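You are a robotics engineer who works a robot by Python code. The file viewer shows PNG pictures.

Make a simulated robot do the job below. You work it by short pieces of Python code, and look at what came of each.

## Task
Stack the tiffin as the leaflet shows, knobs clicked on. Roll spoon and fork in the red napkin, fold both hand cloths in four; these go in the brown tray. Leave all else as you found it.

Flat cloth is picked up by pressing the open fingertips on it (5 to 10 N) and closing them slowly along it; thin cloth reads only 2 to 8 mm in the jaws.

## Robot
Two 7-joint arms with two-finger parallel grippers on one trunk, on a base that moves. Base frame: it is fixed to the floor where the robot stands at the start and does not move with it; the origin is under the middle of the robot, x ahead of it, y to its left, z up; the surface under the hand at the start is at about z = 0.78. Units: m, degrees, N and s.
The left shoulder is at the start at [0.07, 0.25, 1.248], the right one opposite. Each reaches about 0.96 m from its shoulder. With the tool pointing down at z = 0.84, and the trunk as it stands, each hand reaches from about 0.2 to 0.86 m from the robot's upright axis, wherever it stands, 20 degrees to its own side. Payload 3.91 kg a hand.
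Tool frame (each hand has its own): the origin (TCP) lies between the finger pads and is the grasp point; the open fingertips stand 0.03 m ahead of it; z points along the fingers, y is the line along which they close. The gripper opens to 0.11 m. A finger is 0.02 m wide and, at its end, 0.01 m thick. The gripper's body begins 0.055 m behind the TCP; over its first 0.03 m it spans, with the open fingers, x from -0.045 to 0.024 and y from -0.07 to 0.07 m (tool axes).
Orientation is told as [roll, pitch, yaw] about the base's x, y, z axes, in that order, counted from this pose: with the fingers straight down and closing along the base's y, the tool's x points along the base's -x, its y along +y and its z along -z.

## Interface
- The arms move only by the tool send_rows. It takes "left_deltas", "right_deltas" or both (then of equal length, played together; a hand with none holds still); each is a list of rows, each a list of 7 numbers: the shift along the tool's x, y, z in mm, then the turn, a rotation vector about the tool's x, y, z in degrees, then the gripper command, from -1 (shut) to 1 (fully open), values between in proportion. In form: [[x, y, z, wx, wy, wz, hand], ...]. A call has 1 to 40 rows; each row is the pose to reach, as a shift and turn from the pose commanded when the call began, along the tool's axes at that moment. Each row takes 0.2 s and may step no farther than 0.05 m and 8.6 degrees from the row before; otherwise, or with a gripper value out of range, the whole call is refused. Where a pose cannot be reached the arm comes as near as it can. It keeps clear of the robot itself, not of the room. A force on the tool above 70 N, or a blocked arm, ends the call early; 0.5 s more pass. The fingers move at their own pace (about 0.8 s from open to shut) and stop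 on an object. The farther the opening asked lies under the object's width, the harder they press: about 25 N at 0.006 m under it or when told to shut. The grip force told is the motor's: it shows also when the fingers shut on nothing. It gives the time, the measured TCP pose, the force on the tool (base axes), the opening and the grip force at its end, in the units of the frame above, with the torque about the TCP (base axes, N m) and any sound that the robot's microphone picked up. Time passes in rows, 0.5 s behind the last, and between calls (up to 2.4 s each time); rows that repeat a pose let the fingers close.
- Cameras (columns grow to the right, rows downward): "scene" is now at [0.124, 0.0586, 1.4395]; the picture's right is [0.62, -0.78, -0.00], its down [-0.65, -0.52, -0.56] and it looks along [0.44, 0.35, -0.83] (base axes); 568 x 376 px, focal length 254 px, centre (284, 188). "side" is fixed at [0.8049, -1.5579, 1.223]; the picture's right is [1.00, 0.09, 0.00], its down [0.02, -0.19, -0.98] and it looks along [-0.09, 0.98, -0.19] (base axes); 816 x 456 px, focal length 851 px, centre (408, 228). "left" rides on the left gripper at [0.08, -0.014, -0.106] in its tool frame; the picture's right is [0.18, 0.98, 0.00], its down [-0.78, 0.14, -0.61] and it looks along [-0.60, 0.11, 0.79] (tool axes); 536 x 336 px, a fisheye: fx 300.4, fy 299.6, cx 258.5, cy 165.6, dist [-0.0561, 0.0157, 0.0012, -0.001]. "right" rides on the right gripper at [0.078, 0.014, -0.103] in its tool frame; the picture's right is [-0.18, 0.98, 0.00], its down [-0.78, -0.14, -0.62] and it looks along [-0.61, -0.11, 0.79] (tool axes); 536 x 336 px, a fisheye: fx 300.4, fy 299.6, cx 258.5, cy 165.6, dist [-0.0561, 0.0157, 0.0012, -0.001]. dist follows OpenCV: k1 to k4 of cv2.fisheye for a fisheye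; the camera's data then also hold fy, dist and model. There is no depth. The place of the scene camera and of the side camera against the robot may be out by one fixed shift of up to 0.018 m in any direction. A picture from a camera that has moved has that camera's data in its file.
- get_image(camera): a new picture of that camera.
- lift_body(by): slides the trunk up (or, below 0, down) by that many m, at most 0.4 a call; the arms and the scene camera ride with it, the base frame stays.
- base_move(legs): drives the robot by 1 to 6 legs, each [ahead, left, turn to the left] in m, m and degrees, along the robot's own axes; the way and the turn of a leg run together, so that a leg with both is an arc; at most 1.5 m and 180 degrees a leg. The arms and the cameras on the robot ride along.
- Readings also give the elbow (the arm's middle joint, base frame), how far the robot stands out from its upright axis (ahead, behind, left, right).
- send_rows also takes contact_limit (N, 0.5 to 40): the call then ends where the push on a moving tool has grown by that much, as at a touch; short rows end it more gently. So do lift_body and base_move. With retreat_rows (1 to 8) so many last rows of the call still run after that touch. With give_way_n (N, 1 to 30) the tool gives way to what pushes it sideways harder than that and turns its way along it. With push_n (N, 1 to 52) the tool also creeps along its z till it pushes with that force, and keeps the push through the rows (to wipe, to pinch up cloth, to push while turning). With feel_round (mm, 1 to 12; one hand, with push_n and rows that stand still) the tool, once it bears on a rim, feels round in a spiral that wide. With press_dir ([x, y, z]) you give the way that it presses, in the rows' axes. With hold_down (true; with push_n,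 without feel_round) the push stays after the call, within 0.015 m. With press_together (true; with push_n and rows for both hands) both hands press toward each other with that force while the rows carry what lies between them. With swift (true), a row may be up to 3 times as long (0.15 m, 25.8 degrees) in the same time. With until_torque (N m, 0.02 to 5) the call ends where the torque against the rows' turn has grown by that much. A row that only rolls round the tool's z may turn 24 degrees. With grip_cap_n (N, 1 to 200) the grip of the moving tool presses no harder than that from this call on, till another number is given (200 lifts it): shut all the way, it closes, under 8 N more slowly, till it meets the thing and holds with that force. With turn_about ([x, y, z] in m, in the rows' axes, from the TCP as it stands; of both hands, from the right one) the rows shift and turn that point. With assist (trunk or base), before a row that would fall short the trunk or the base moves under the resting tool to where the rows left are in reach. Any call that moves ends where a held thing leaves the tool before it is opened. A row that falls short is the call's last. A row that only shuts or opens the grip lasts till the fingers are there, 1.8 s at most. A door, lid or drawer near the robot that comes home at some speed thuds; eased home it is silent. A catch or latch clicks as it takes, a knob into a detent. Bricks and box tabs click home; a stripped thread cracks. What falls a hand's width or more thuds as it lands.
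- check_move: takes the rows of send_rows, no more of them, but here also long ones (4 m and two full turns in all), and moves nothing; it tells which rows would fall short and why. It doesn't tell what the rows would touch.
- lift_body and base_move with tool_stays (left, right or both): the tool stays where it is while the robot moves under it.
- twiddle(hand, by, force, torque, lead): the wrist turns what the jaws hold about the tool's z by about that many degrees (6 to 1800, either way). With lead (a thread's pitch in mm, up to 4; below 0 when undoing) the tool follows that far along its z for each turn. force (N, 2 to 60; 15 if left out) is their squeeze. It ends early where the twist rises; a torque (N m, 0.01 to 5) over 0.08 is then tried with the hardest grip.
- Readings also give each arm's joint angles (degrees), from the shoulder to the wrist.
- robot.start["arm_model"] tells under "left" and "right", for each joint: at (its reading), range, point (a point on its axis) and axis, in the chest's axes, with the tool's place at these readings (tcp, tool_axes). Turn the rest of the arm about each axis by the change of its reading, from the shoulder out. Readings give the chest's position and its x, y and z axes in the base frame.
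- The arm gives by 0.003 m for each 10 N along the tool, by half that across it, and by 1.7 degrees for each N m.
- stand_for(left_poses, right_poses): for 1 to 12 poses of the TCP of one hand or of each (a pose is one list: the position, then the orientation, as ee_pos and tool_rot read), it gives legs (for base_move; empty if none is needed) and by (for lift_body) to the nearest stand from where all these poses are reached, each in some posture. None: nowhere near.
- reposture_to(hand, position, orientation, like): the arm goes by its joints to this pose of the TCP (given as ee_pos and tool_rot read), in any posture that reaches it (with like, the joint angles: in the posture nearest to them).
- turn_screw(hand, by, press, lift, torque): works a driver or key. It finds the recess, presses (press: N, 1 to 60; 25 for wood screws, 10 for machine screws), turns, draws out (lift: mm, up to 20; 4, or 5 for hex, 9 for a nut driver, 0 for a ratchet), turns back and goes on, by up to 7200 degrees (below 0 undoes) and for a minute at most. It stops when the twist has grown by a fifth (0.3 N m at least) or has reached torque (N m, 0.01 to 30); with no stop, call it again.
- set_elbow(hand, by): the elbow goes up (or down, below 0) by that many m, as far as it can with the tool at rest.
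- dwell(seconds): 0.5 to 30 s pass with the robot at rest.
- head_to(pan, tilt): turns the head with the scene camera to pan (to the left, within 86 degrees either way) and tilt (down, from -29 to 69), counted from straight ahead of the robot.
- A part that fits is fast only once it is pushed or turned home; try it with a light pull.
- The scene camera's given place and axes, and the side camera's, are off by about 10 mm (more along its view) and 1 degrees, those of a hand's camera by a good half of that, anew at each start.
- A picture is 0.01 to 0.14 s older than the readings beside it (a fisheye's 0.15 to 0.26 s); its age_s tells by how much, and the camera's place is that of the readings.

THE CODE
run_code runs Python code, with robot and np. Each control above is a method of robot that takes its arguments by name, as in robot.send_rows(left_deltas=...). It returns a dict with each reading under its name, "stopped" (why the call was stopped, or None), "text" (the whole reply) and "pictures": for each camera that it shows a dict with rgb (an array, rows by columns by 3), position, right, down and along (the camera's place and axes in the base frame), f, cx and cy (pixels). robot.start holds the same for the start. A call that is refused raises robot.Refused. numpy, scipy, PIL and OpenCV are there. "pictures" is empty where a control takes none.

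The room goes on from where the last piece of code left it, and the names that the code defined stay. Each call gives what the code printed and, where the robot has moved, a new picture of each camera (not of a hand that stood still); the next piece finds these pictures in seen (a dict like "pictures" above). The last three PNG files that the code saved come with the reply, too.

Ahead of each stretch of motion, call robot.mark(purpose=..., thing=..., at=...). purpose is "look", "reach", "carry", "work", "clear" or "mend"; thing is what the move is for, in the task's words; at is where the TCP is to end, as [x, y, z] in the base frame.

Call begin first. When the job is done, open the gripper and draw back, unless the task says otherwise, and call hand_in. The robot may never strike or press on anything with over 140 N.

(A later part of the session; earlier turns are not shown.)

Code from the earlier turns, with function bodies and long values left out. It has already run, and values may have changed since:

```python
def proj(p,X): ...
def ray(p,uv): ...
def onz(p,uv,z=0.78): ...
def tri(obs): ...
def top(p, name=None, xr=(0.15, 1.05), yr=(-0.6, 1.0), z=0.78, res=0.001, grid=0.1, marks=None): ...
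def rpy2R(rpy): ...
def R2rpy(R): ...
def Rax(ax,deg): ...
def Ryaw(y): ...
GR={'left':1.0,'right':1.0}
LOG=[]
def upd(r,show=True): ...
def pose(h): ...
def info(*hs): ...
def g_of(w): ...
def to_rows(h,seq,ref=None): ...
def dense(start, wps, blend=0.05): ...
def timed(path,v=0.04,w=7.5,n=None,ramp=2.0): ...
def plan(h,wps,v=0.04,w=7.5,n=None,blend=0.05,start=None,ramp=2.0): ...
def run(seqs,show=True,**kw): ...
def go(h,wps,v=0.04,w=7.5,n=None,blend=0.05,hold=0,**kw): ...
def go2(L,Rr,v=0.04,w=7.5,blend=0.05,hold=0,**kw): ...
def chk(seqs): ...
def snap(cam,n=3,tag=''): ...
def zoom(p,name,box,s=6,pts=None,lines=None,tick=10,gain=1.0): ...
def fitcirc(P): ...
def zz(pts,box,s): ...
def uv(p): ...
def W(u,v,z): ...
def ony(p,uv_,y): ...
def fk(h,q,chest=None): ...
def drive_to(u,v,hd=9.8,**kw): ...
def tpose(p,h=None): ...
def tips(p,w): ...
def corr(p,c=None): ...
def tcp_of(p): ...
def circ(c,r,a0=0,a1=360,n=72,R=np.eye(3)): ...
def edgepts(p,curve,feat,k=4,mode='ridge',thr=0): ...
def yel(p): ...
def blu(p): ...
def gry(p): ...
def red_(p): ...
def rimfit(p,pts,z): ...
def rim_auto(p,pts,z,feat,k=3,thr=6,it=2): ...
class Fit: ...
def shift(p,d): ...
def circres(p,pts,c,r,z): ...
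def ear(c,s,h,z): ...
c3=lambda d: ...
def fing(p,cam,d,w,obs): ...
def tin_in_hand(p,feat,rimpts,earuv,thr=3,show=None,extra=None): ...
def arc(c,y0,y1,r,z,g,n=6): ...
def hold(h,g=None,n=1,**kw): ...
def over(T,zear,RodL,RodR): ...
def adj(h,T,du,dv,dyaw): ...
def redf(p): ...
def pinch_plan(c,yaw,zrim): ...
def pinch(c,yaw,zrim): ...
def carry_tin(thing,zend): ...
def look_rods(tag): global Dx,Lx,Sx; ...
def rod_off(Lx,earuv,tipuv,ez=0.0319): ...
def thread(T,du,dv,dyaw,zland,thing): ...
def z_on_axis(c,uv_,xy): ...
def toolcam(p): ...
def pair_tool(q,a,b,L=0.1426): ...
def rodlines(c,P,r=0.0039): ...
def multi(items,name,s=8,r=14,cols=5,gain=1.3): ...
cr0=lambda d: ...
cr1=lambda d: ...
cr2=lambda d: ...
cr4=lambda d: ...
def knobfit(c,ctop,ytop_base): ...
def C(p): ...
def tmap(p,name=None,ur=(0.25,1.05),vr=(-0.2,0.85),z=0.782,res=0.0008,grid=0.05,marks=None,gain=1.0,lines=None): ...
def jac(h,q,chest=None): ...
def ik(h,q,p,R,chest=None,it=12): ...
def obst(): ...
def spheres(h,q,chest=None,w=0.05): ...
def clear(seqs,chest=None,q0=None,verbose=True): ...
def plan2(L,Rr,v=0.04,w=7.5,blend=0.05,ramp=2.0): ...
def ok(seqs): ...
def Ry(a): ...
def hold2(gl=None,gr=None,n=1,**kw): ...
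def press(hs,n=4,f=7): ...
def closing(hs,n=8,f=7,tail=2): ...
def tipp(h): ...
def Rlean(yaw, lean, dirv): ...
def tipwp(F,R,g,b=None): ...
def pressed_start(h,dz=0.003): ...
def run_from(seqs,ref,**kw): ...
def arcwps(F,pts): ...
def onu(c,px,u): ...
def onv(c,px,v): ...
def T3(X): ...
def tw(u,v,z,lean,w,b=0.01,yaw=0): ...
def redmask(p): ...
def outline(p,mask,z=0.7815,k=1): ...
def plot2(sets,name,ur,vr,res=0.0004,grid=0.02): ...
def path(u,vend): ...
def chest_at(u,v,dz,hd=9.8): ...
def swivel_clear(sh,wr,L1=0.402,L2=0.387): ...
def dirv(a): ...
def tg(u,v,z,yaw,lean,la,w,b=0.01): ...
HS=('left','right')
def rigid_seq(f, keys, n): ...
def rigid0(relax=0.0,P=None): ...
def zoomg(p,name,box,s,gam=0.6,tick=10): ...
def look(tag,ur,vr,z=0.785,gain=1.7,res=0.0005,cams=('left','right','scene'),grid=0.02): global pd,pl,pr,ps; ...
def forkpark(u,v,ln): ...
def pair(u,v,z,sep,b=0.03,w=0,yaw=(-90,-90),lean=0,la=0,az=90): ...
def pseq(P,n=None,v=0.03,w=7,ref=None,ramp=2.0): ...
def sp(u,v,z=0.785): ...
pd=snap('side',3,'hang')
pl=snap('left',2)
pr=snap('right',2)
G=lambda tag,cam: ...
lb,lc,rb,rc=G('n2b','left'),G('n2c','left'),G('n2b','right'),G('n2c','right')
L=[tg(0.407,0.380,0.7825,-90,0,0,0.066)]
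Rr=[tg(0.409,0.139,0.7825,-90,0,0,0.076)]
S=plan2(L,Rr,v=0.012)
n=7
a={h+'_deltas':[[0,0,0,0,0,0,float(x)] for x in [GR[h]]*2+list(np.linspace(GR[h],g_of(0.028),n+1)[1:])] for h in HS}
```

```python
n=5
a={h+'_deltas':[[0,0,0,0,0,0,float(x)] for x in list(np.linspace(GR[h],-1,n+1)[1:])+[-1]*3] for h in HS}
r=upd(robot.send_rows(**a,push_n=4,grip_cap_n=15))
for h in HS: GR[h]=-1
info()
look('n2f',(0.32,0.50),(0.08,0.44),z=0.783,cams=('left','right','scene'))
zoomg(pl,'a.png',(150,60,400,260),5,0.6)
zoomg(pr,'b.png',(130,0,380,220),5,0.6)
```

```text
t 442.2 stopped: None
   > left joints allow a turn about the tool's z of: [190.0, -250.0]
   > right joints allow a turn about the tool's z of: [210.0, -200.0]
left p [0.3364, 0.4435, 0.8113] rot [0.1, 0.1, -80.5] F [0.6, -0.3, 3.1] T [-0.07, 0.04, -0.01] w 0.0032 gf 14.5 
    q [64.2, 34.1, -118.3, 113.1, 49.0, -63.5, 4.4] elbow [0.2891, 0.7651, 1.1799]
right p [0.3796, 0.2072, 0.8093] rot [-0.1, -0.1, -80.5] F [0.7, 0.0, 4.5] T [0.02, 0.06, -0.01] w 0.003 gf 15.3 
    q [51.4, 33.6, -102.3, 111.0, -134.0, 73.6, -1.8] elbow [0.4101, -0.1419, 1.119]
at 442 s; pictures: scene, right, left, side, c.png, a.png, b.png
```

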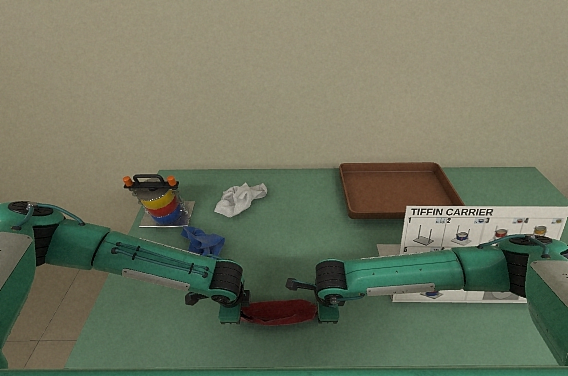

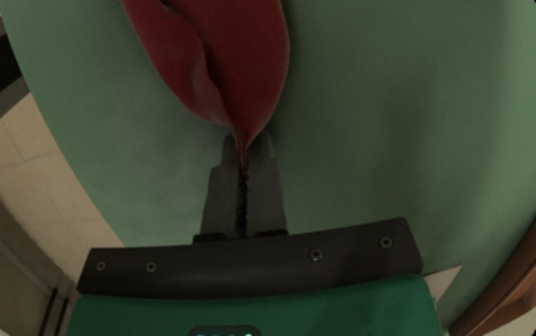

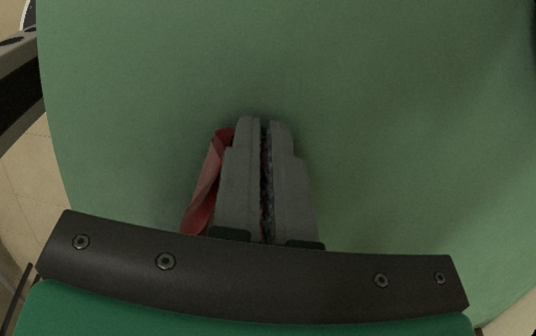

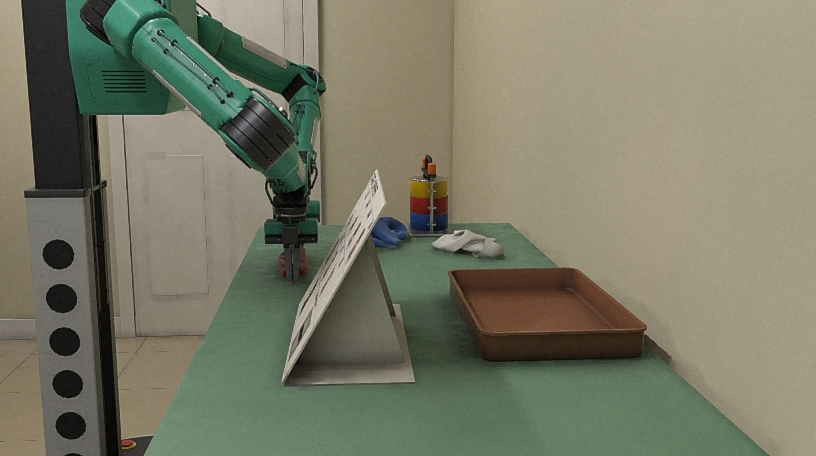

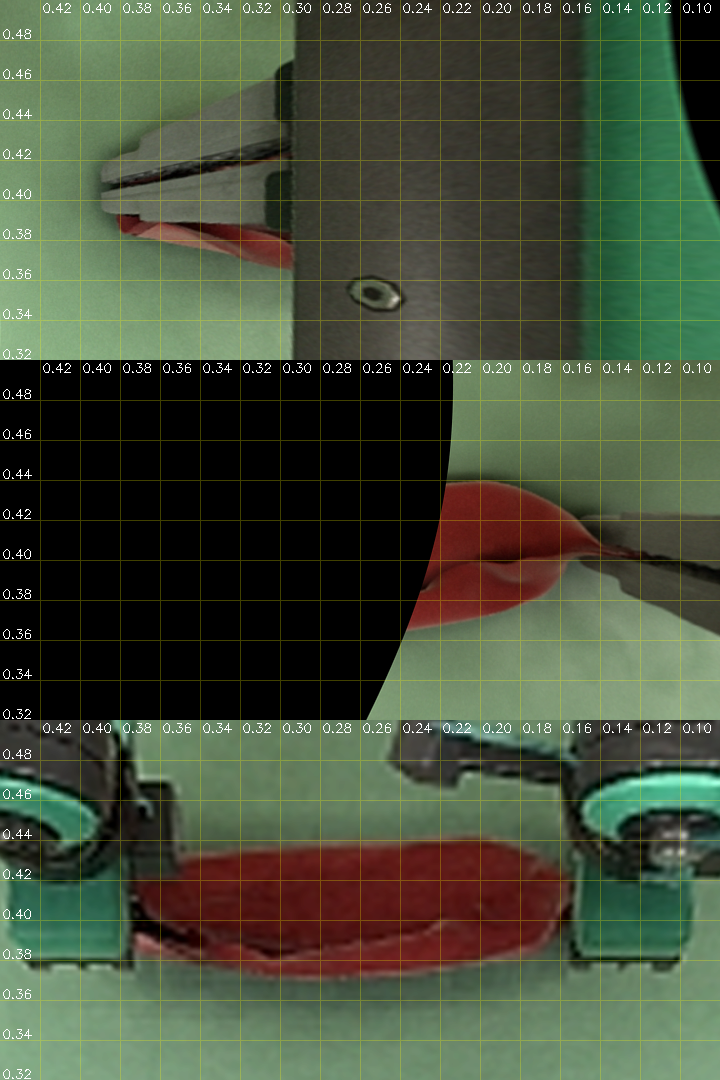

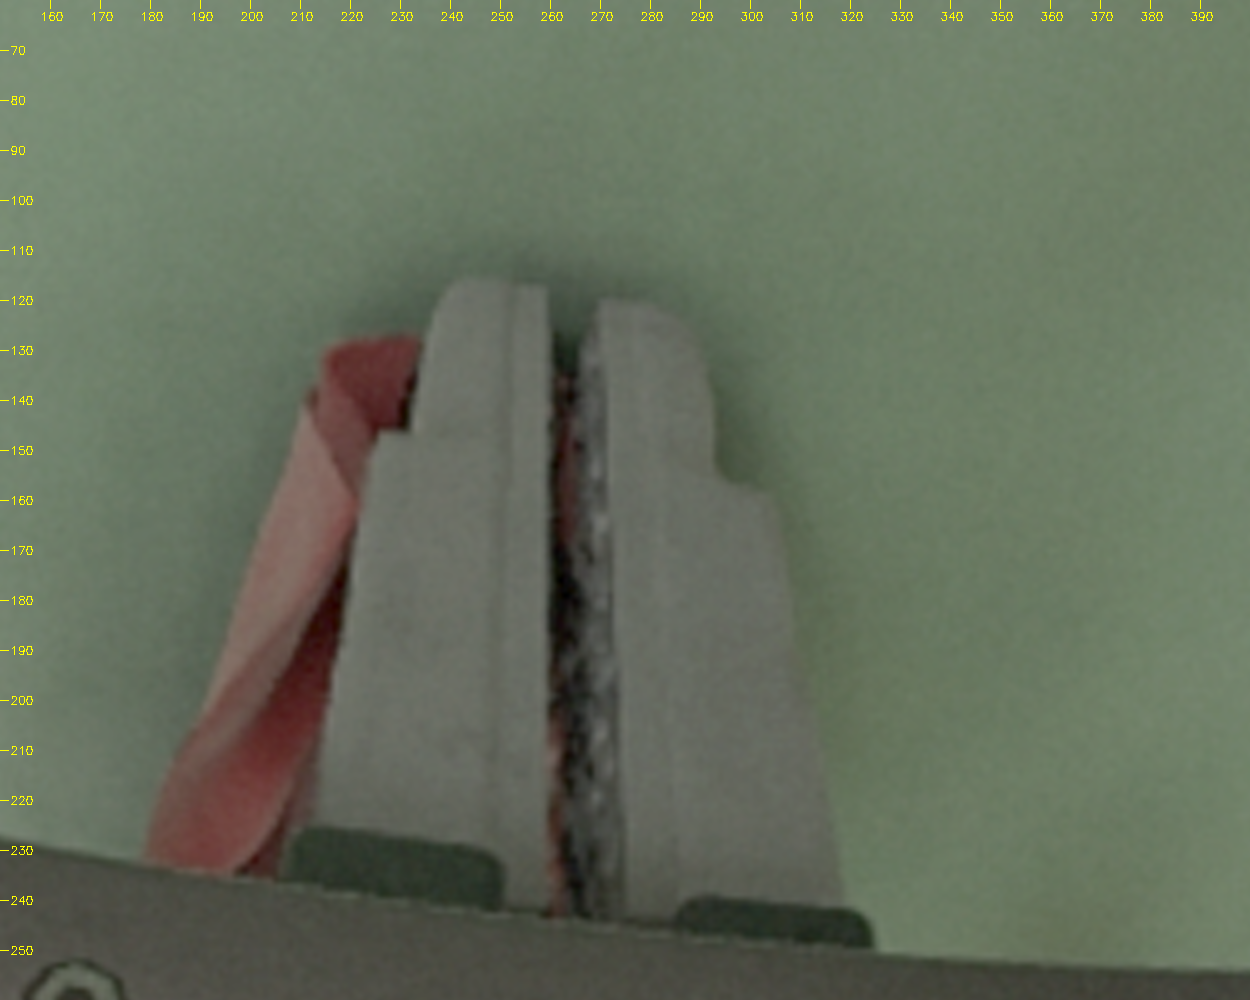

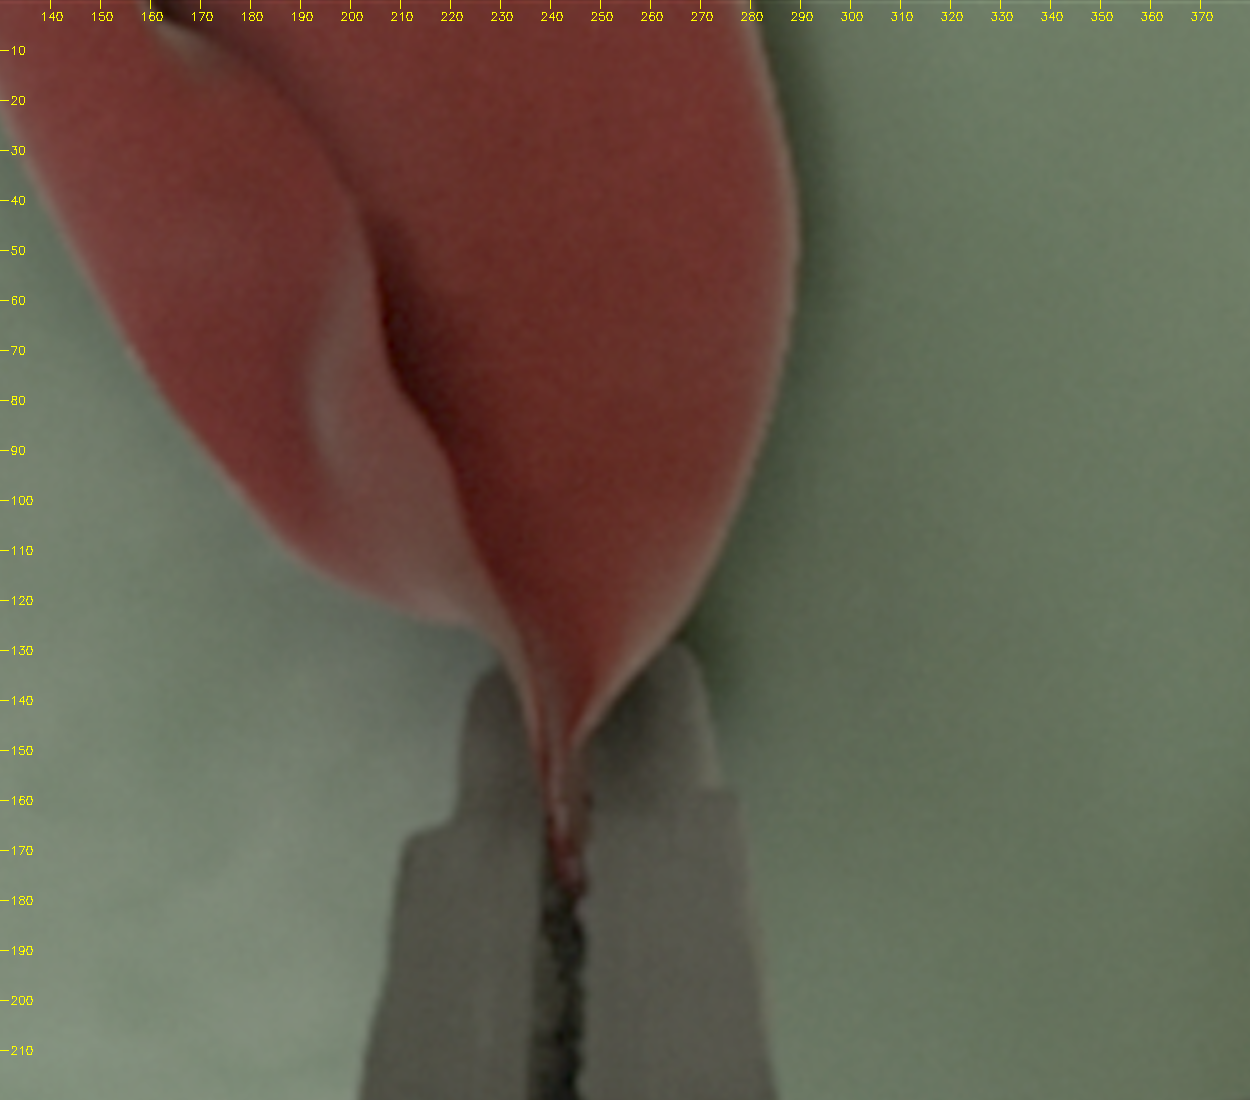

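```python
robot.mark(purpose='carry',thing='napkin roll',at=W(0.40,0.26,0.87).tolist())
ref={h:pressed_start(h,0.001) for h in HS}
P=[pair(0.408,0.26,0.80,0.236,b=0.01),pair(0.403,0.26,0.84,0.234,b=0.0)]
S=pseq(P,v=0.012,ref=ref)
r=run_from(S,ref,grip_cap_n=22)
r=upd(robot.dwell(seconds=0.5)); info()
look('n2g',(0.32,0.50),(0.08,0.44),z=0.835,cams=('left','right','scene'))
zoomg(pd,'a.png',(255,200,335,300),10,0.7)
zoomg(pr,'b.png',(130,0,380,220),5,0.6)
```

```text
t 444.3 stopped: None
   > left joints allow a turn about the tool's z of: [200.0, -250.0]
   > right joints allow a turn about the tool's z of: [210.0, -200.0]
left p [0.3336, 0.4404, 0.8708] rot [0.0, 0.1, -80.0] F [0.2, 0.5, 0.0] T [-0.05, 0.02, -0.02] w 0.0032 gf 24.3 
    q [68.5, 36.3, -115.7, 120.9, 52.8, -69.0, 6.1] elbow [0.2899, 0.778, 1.207]
right p [0.3727, 0.2087, 0.8696] rot [0.3, -0.2, -79.9] F [0.4, 0.0, -0.9] T [0.0, 0.05, -0.01] w 0.0028 gf 25.1 
    q [54.9, 35.2, -100.1, 119.5, -131.1, 79.9, 0.7] elbow [0.42, -0.15, 1.14]
t 444.9 stopped: None
left p [0.3334, 0.4404, 0.8705] rot [0.0, 0.1, -80.0] F [0.3, 0.5, 0.1] T [-0.06, 0.03, -0.01] w 0.0032 gf 24.8 
    q [68.5, 36.3, -115.7, 120.9, 52.8, -69.0, 6.1] elbow [0.2899, 0.778, 1.207]
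right p [0.3726, 0.2088, 0.8699] rot [0.3, -0.2, -79.9] F [0.4, 0.0, -0.8] T [-0.01, 0.05, -0.01] w 0.0028 gf 25.2 
    q [54.9, 35.2, -100.1, 119.5, -131.1, 79.9, 0.7] elbow [0.42, -0.15, 1.14]
at 445 s; pictures: scene, right, left, side, c.png, a.png, b.png
```

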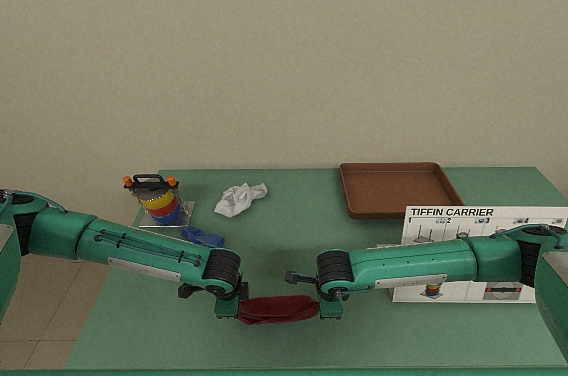

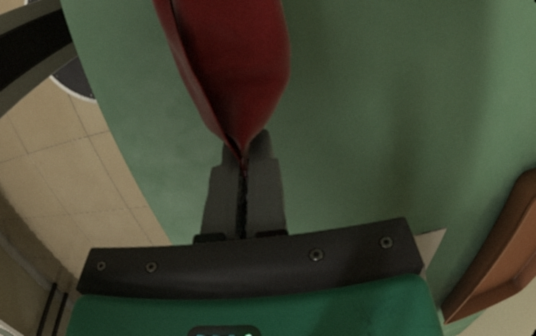

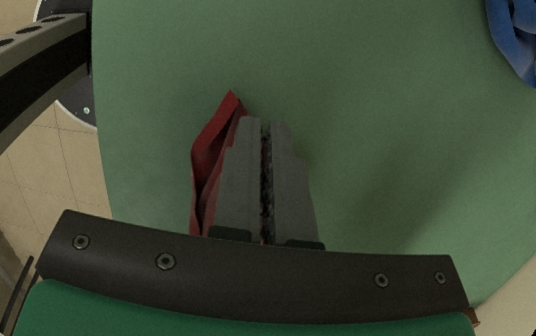

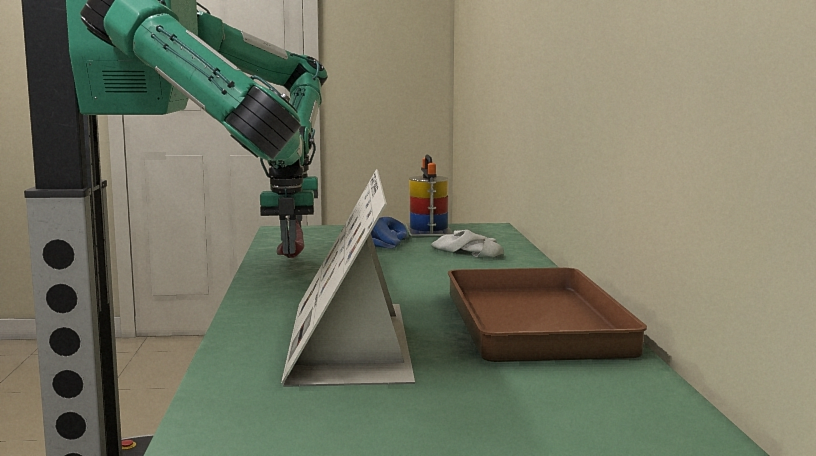

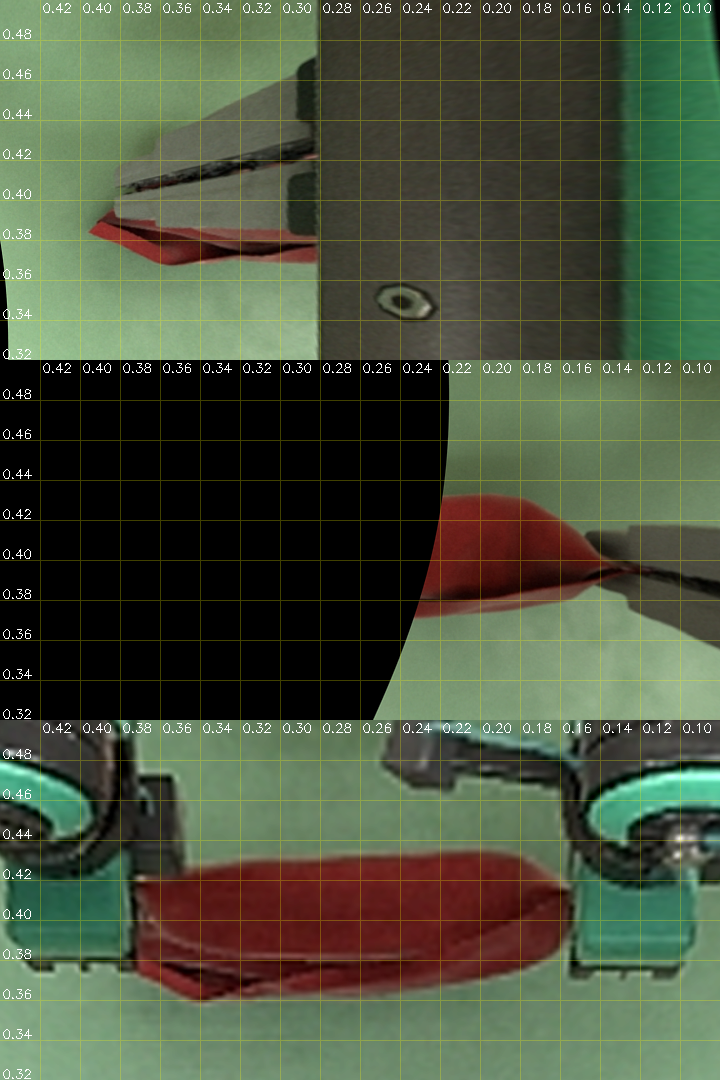

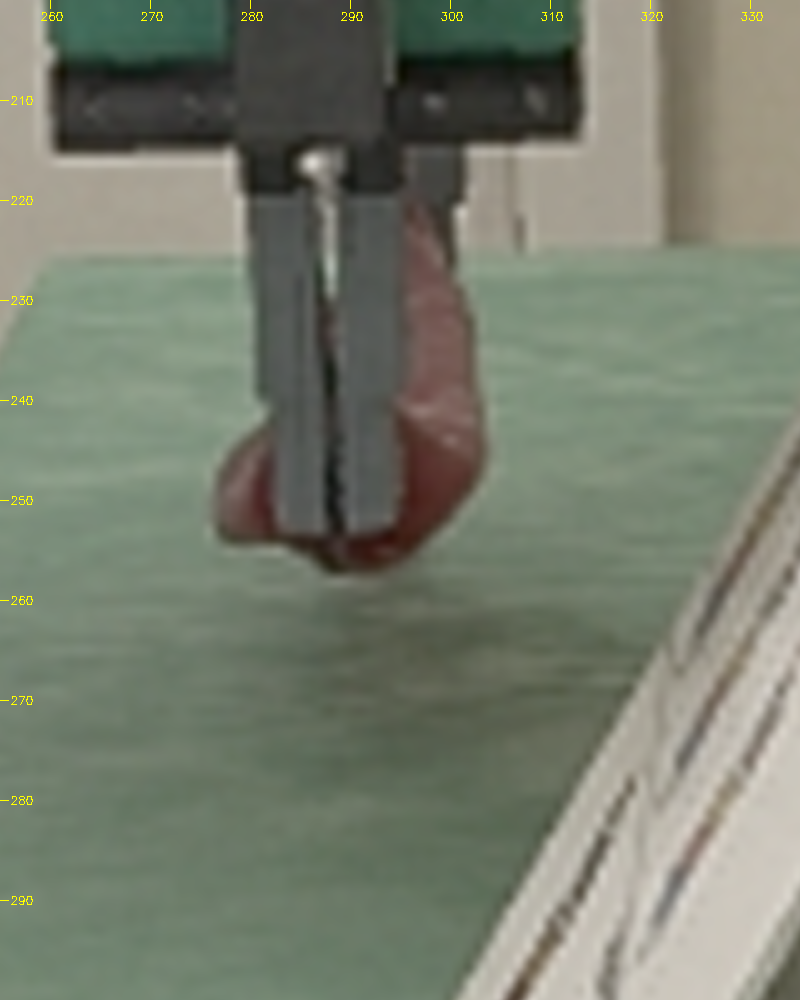

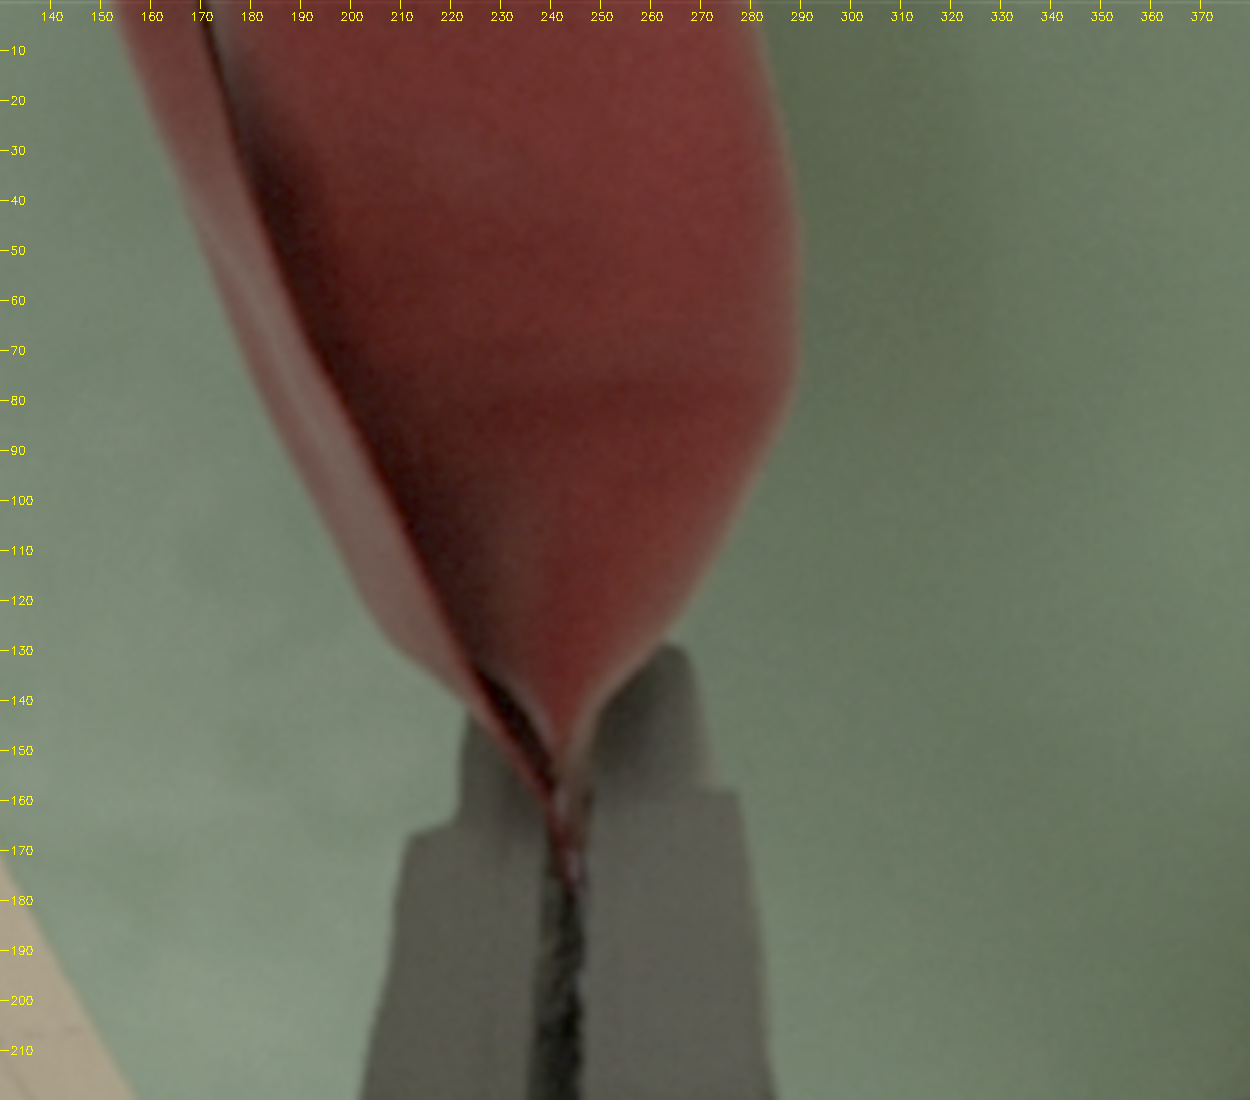

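```python
robot.mark(purpose='work',thing='red napkin',at=W(0.43,0.143,0.83).tolist())
P=[pair(0.408,0.26,0.795,0.235,b=0.01),pair(0.43,0.26,0.783,0.238,b=0.0)]
S=pseq(P,v=0.014)
st=S['right'][-1]
s2=plan('right',[tg(0.426,0.141,0.783,-90,0,0,0.07,0.002),tg(0.42,0.135,0.83,-90,0,0,0.07)],v=0.02,start=st,n=7)
S['right']=S['right']+s2
if ok(S):
    r=run(S)
    look('n2h',(0.32,0.50),(0.08,0.44),z=0.785,cams=('left','right','scene'))
    zoomg(pd,'a.png',(255,210,335,300),10,0.7)
    zoomg(pr,'b.png',(130,0,380,220),5,0.6)
```

```text
clear {('left', 'table'): (0.08, 13), ('right', 'table'): (0.08, 8), 'arms': (0.084, 0, (19, 17))} ik err 0.0002 {'left': array([  65.,   34., -117.,  110.,   52.,  -63.,    1.]), 'right': array([  55.,   36., -100.,  116., -130.,   78.,   -2.])}
every row is in reach
t 448.3 stopped: None
   > left joints allow a turn about the tool's z of: [190.0, -250.0]
   > right joints allow a turn about the tool's z of: [220.0, -200.0]
left p [0.3594, 0.4475, 0.8129] rot [-0.1, 0.1, -80.5] F [0.0, 0.3, 0.5] T [-0.06, 0.0, 0.0] w 0.0032 gf 24.5 
    q [65.2, 33.7, -117.2, 110.5, 52.0, -62.7, 1.1] elbow [0.2929, 0.764, 1.1861]
right p [0.3911, 0.2042, 0.8601] rot [-0.3, 0.3, -80.4] F [0.2, 0.1, 0.1] T [0.01, 0.03, -0.02] w 0.0696 gf 0.0 
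    q [54.7, 36.0, -99.2, 116.4, -129.7, 77.6, -2.5] elbow [0.4181, -0.156, 1.1412]
at 448 s; pictures: scene, right, left, side, c.png, a.png, b.png
```

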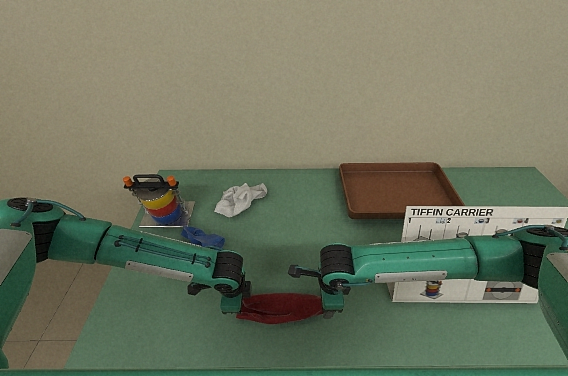

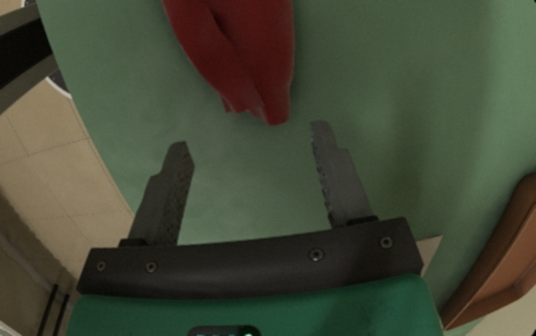

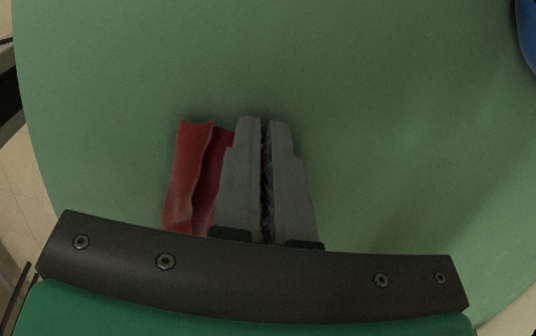

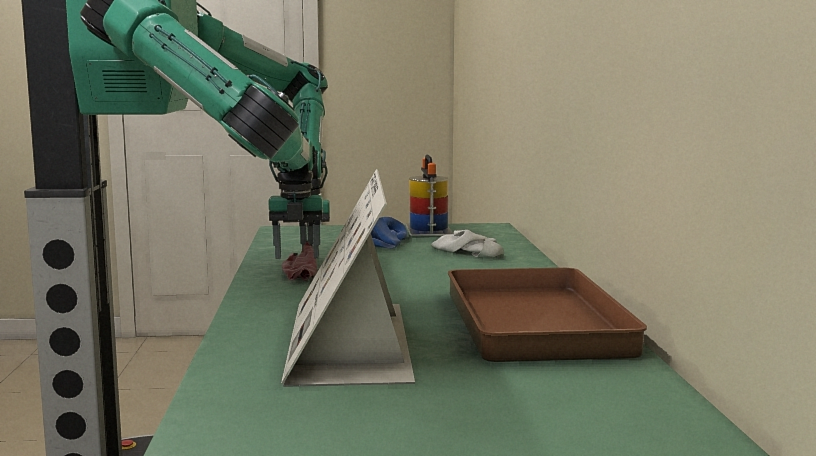

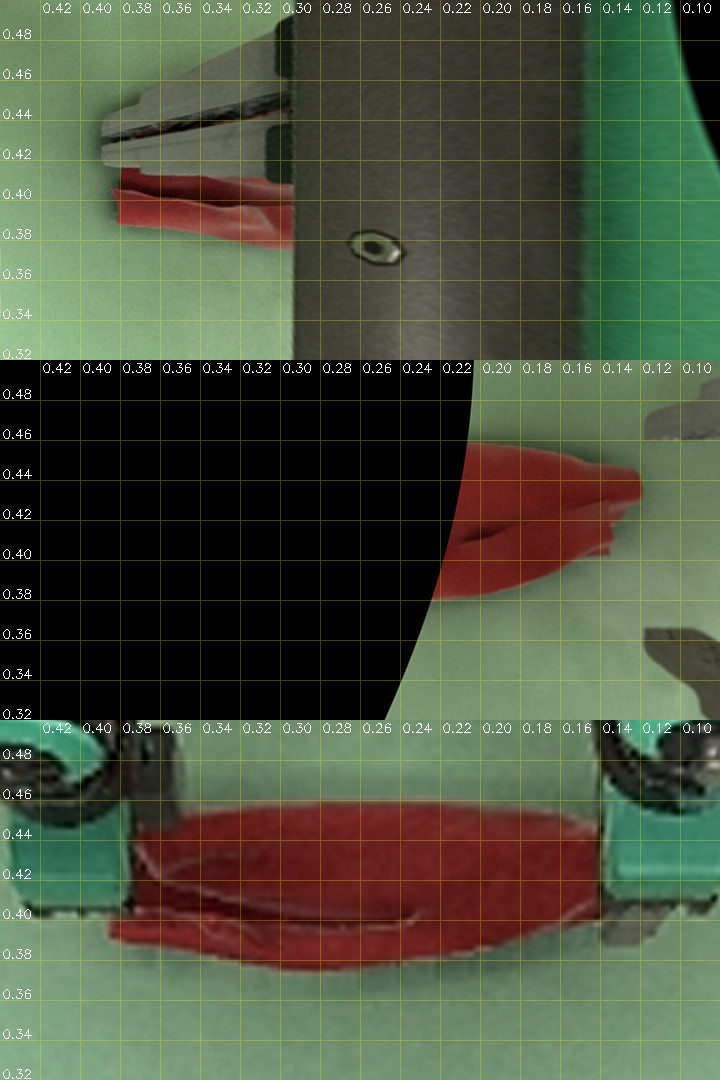

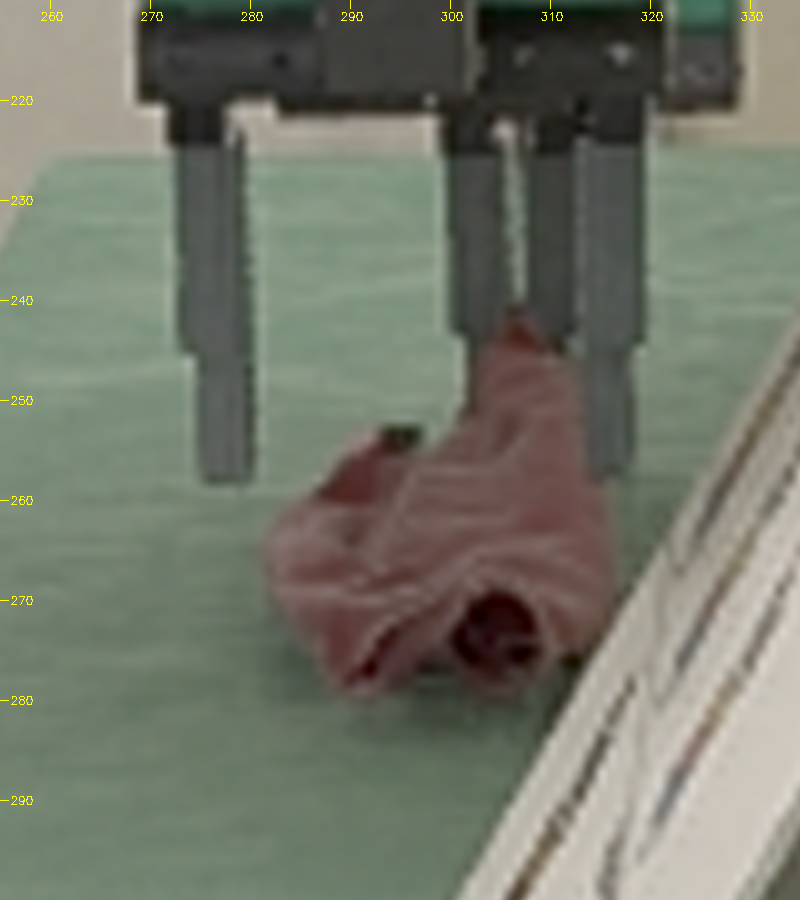

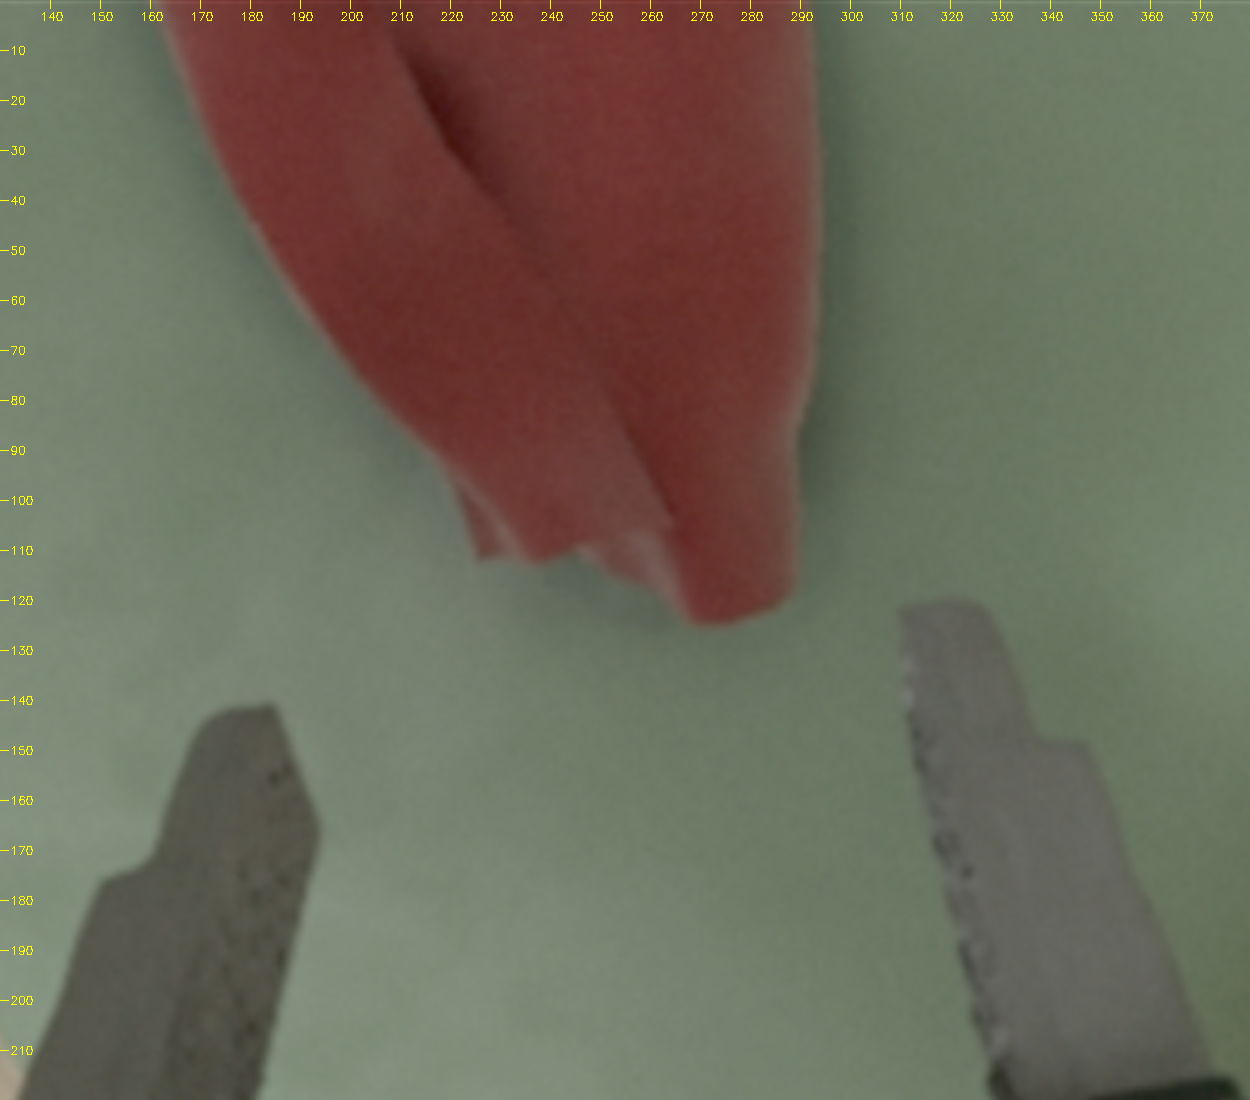

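```python
robot.mark(purpose='work',thing='red napkin',at=W(0.384,0.205,0.84).tolist())
S={'right':plan('right',[tg(0.385,0.205,0.81,-90,0,0,0.05)],v=0.025)}
if ok(S):
    r=run(S)
    look('n2i',(0.32,0.50),(0.08,0.44),z=0.795,cams=('left','right','scene'))
    zoomg(pd,'a.png',(255,210,335,300),10,0.7)
    zoomg(pr,'b.png',(130,0,380,250),4,0.6)
```

```text
clear {'arms': (0.04, 5, (15, 17))} ik err 0.0 {'right': array([  51.,   25., -101.,  113., -134.,   81.,    5.])}
every row is in reach
t 449.8 stopped: None
   > right joints allow a turn about the tool's z of: [200.0, -210.0]
right p [0.344, 0.2684, 0.84] rot [0.3, -0.3, -80.4] F [0.2, 0.4, 0.1] T [-0.04, 0.03, -0.01] w 0.0516 gf 0.0 
    q [51.2, 25.1, -101.3, 113.1, -134.2, 81.3, 5.7] elbow [0.421, -0.0858, 1.103]
at 450 s; pictures: scene, right, side, c.png, a.png, b.png
```

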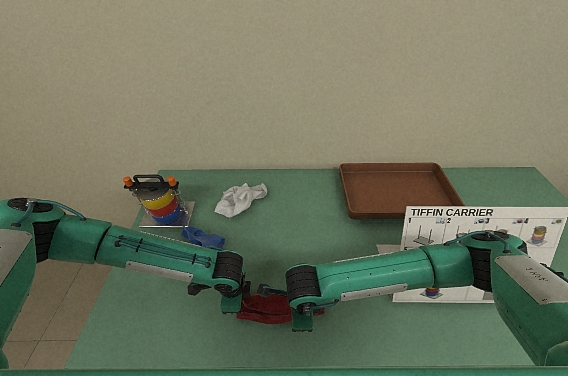

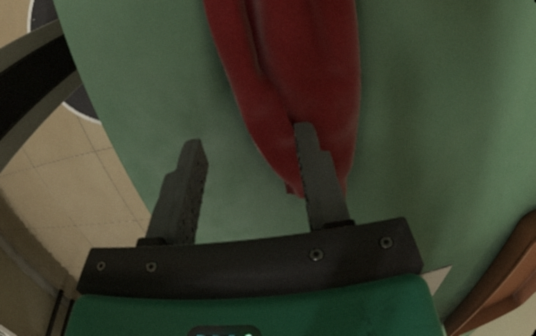

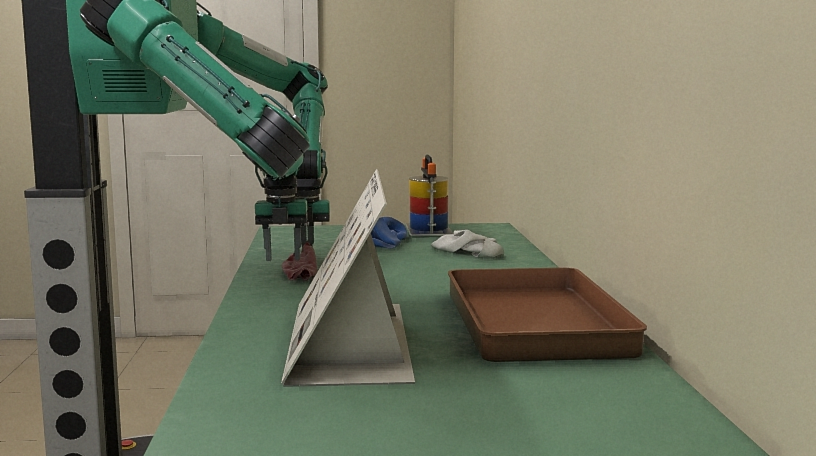

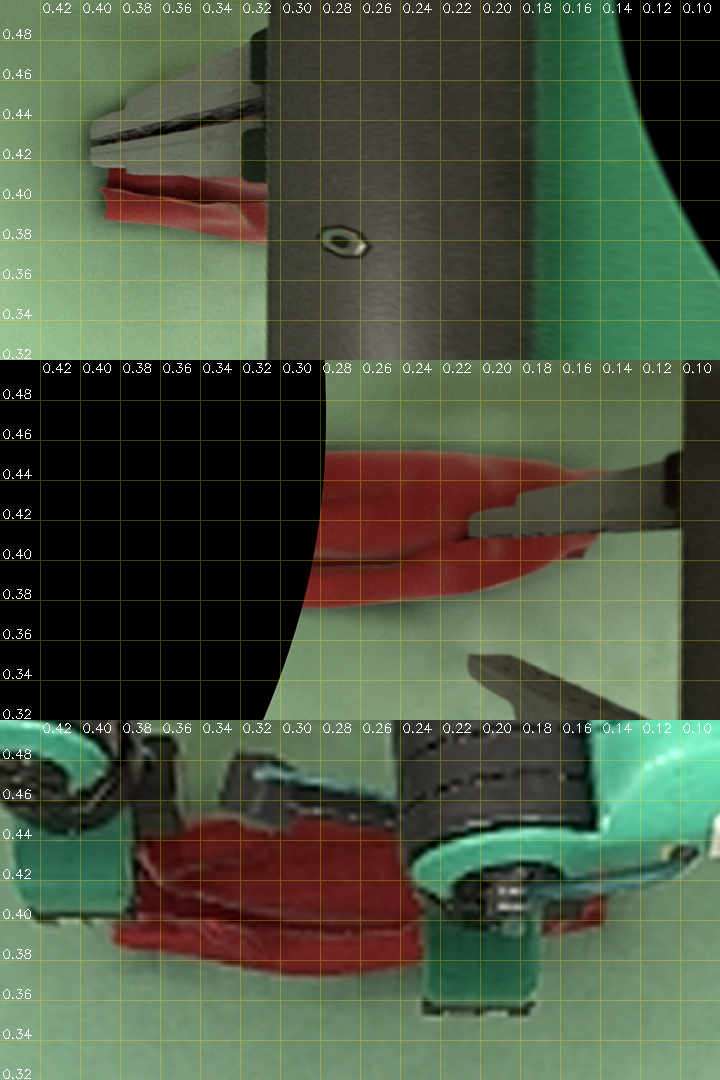

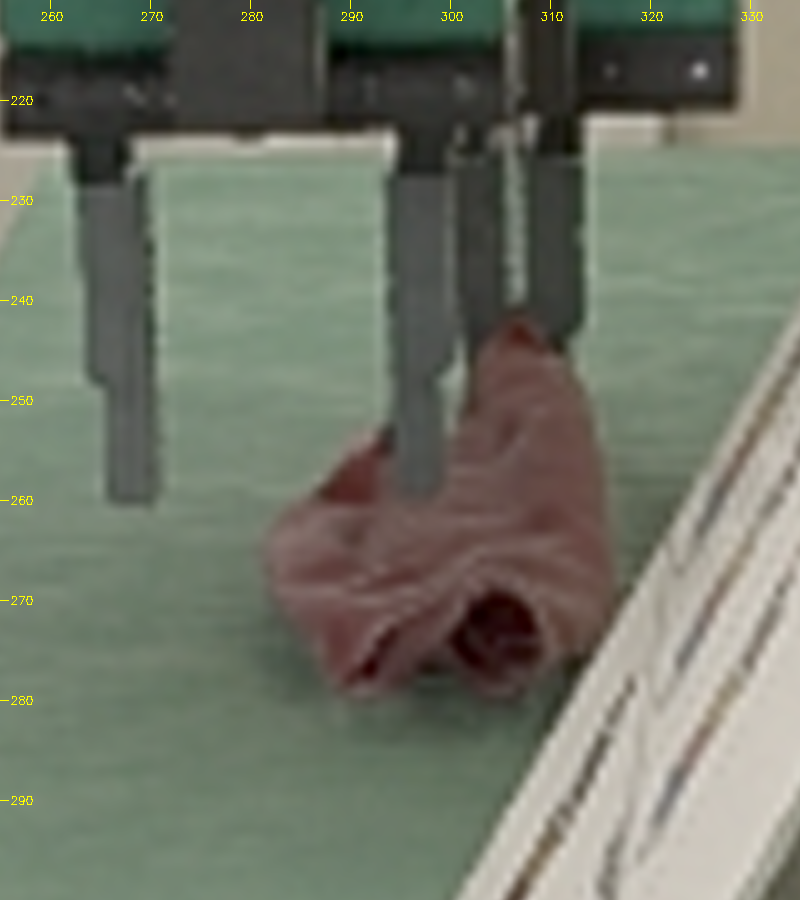

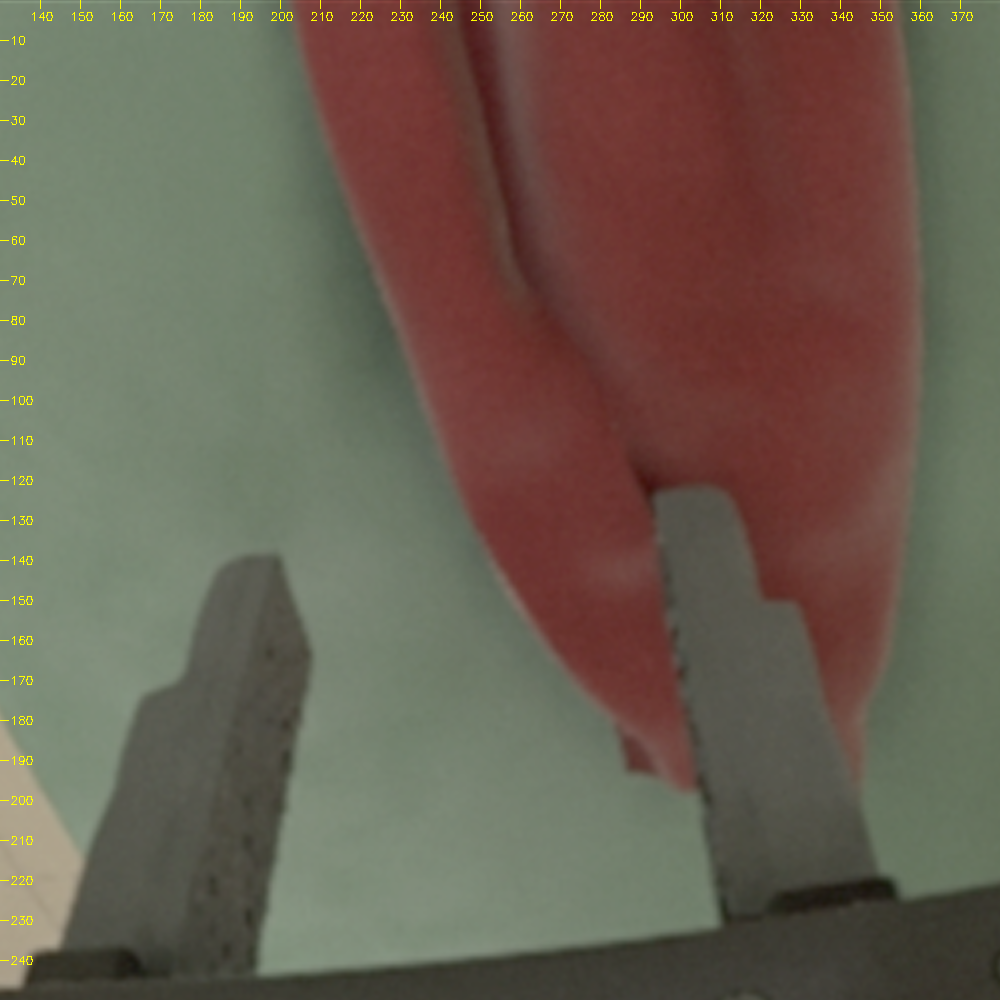

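```python
robot.mark(purpose='work',thing='red napkin',at=W(0.315,0.15,0.814).tolist())
wp=[tg(0.392,0.212,0.803,-90,0,0,0.05,0.004),tg(0.391,0.212,0.7935,-90,0,0,0.05,0.003),tg(0.372,0.212,0.786,-90,0,0,0.05,0.005),tg(0.352,0.195,0.7845,-90,0,0,0.05,0.008),tg(0.345,0.155,0.7835,-90,0,0,0.05,0.008),tg(0.312,0.150,0.7835,-90,0,0,0.05,0.005),tg(0.33,0.135,0.83,-90,0,0,0.05)]
S={'right':plan('right',wp,v=0.011)}
print(len(S['right']))
if ok(S):
    r=run(S)
    look('n2j',(0.30,0.50),(0.08,0.44),z=0.785,cams=('left','right','scene'))
    zoomg(pd,'a.png',(245,210,335,300),10,0.7)
    zoomg(pr,'b.png',(200,0,450,200),4,0.6)
```

```text
20
clear {('right', 'table'): (0.08, 9), 'arms': (0.033, 2, (16, 17))} ik err 0.0002 {'right': array([  50.,   36., -105.,  126., -139.,   81.,    8.])}
every row is in reach
t 454.2 stopped: None
   > right joints allow a turn about the tool's z of: [200.0, -210.0]
right p [0.303, 0.1889, 0.8597] rot [-0.2, 0.3, -80.0] F [0.4, 0.4, 0.0] T [-0.03, 0.06, -0.02] w 0.0516 gf 0.0 
    q [50.3, 36.6, -104.5, 126.3, -139.0, 81.1, 7.8] elbow [0.4, -0.163, 1.1209]
at 454 s; pictures: scene, right, side, c.png, a.png, b.png
```

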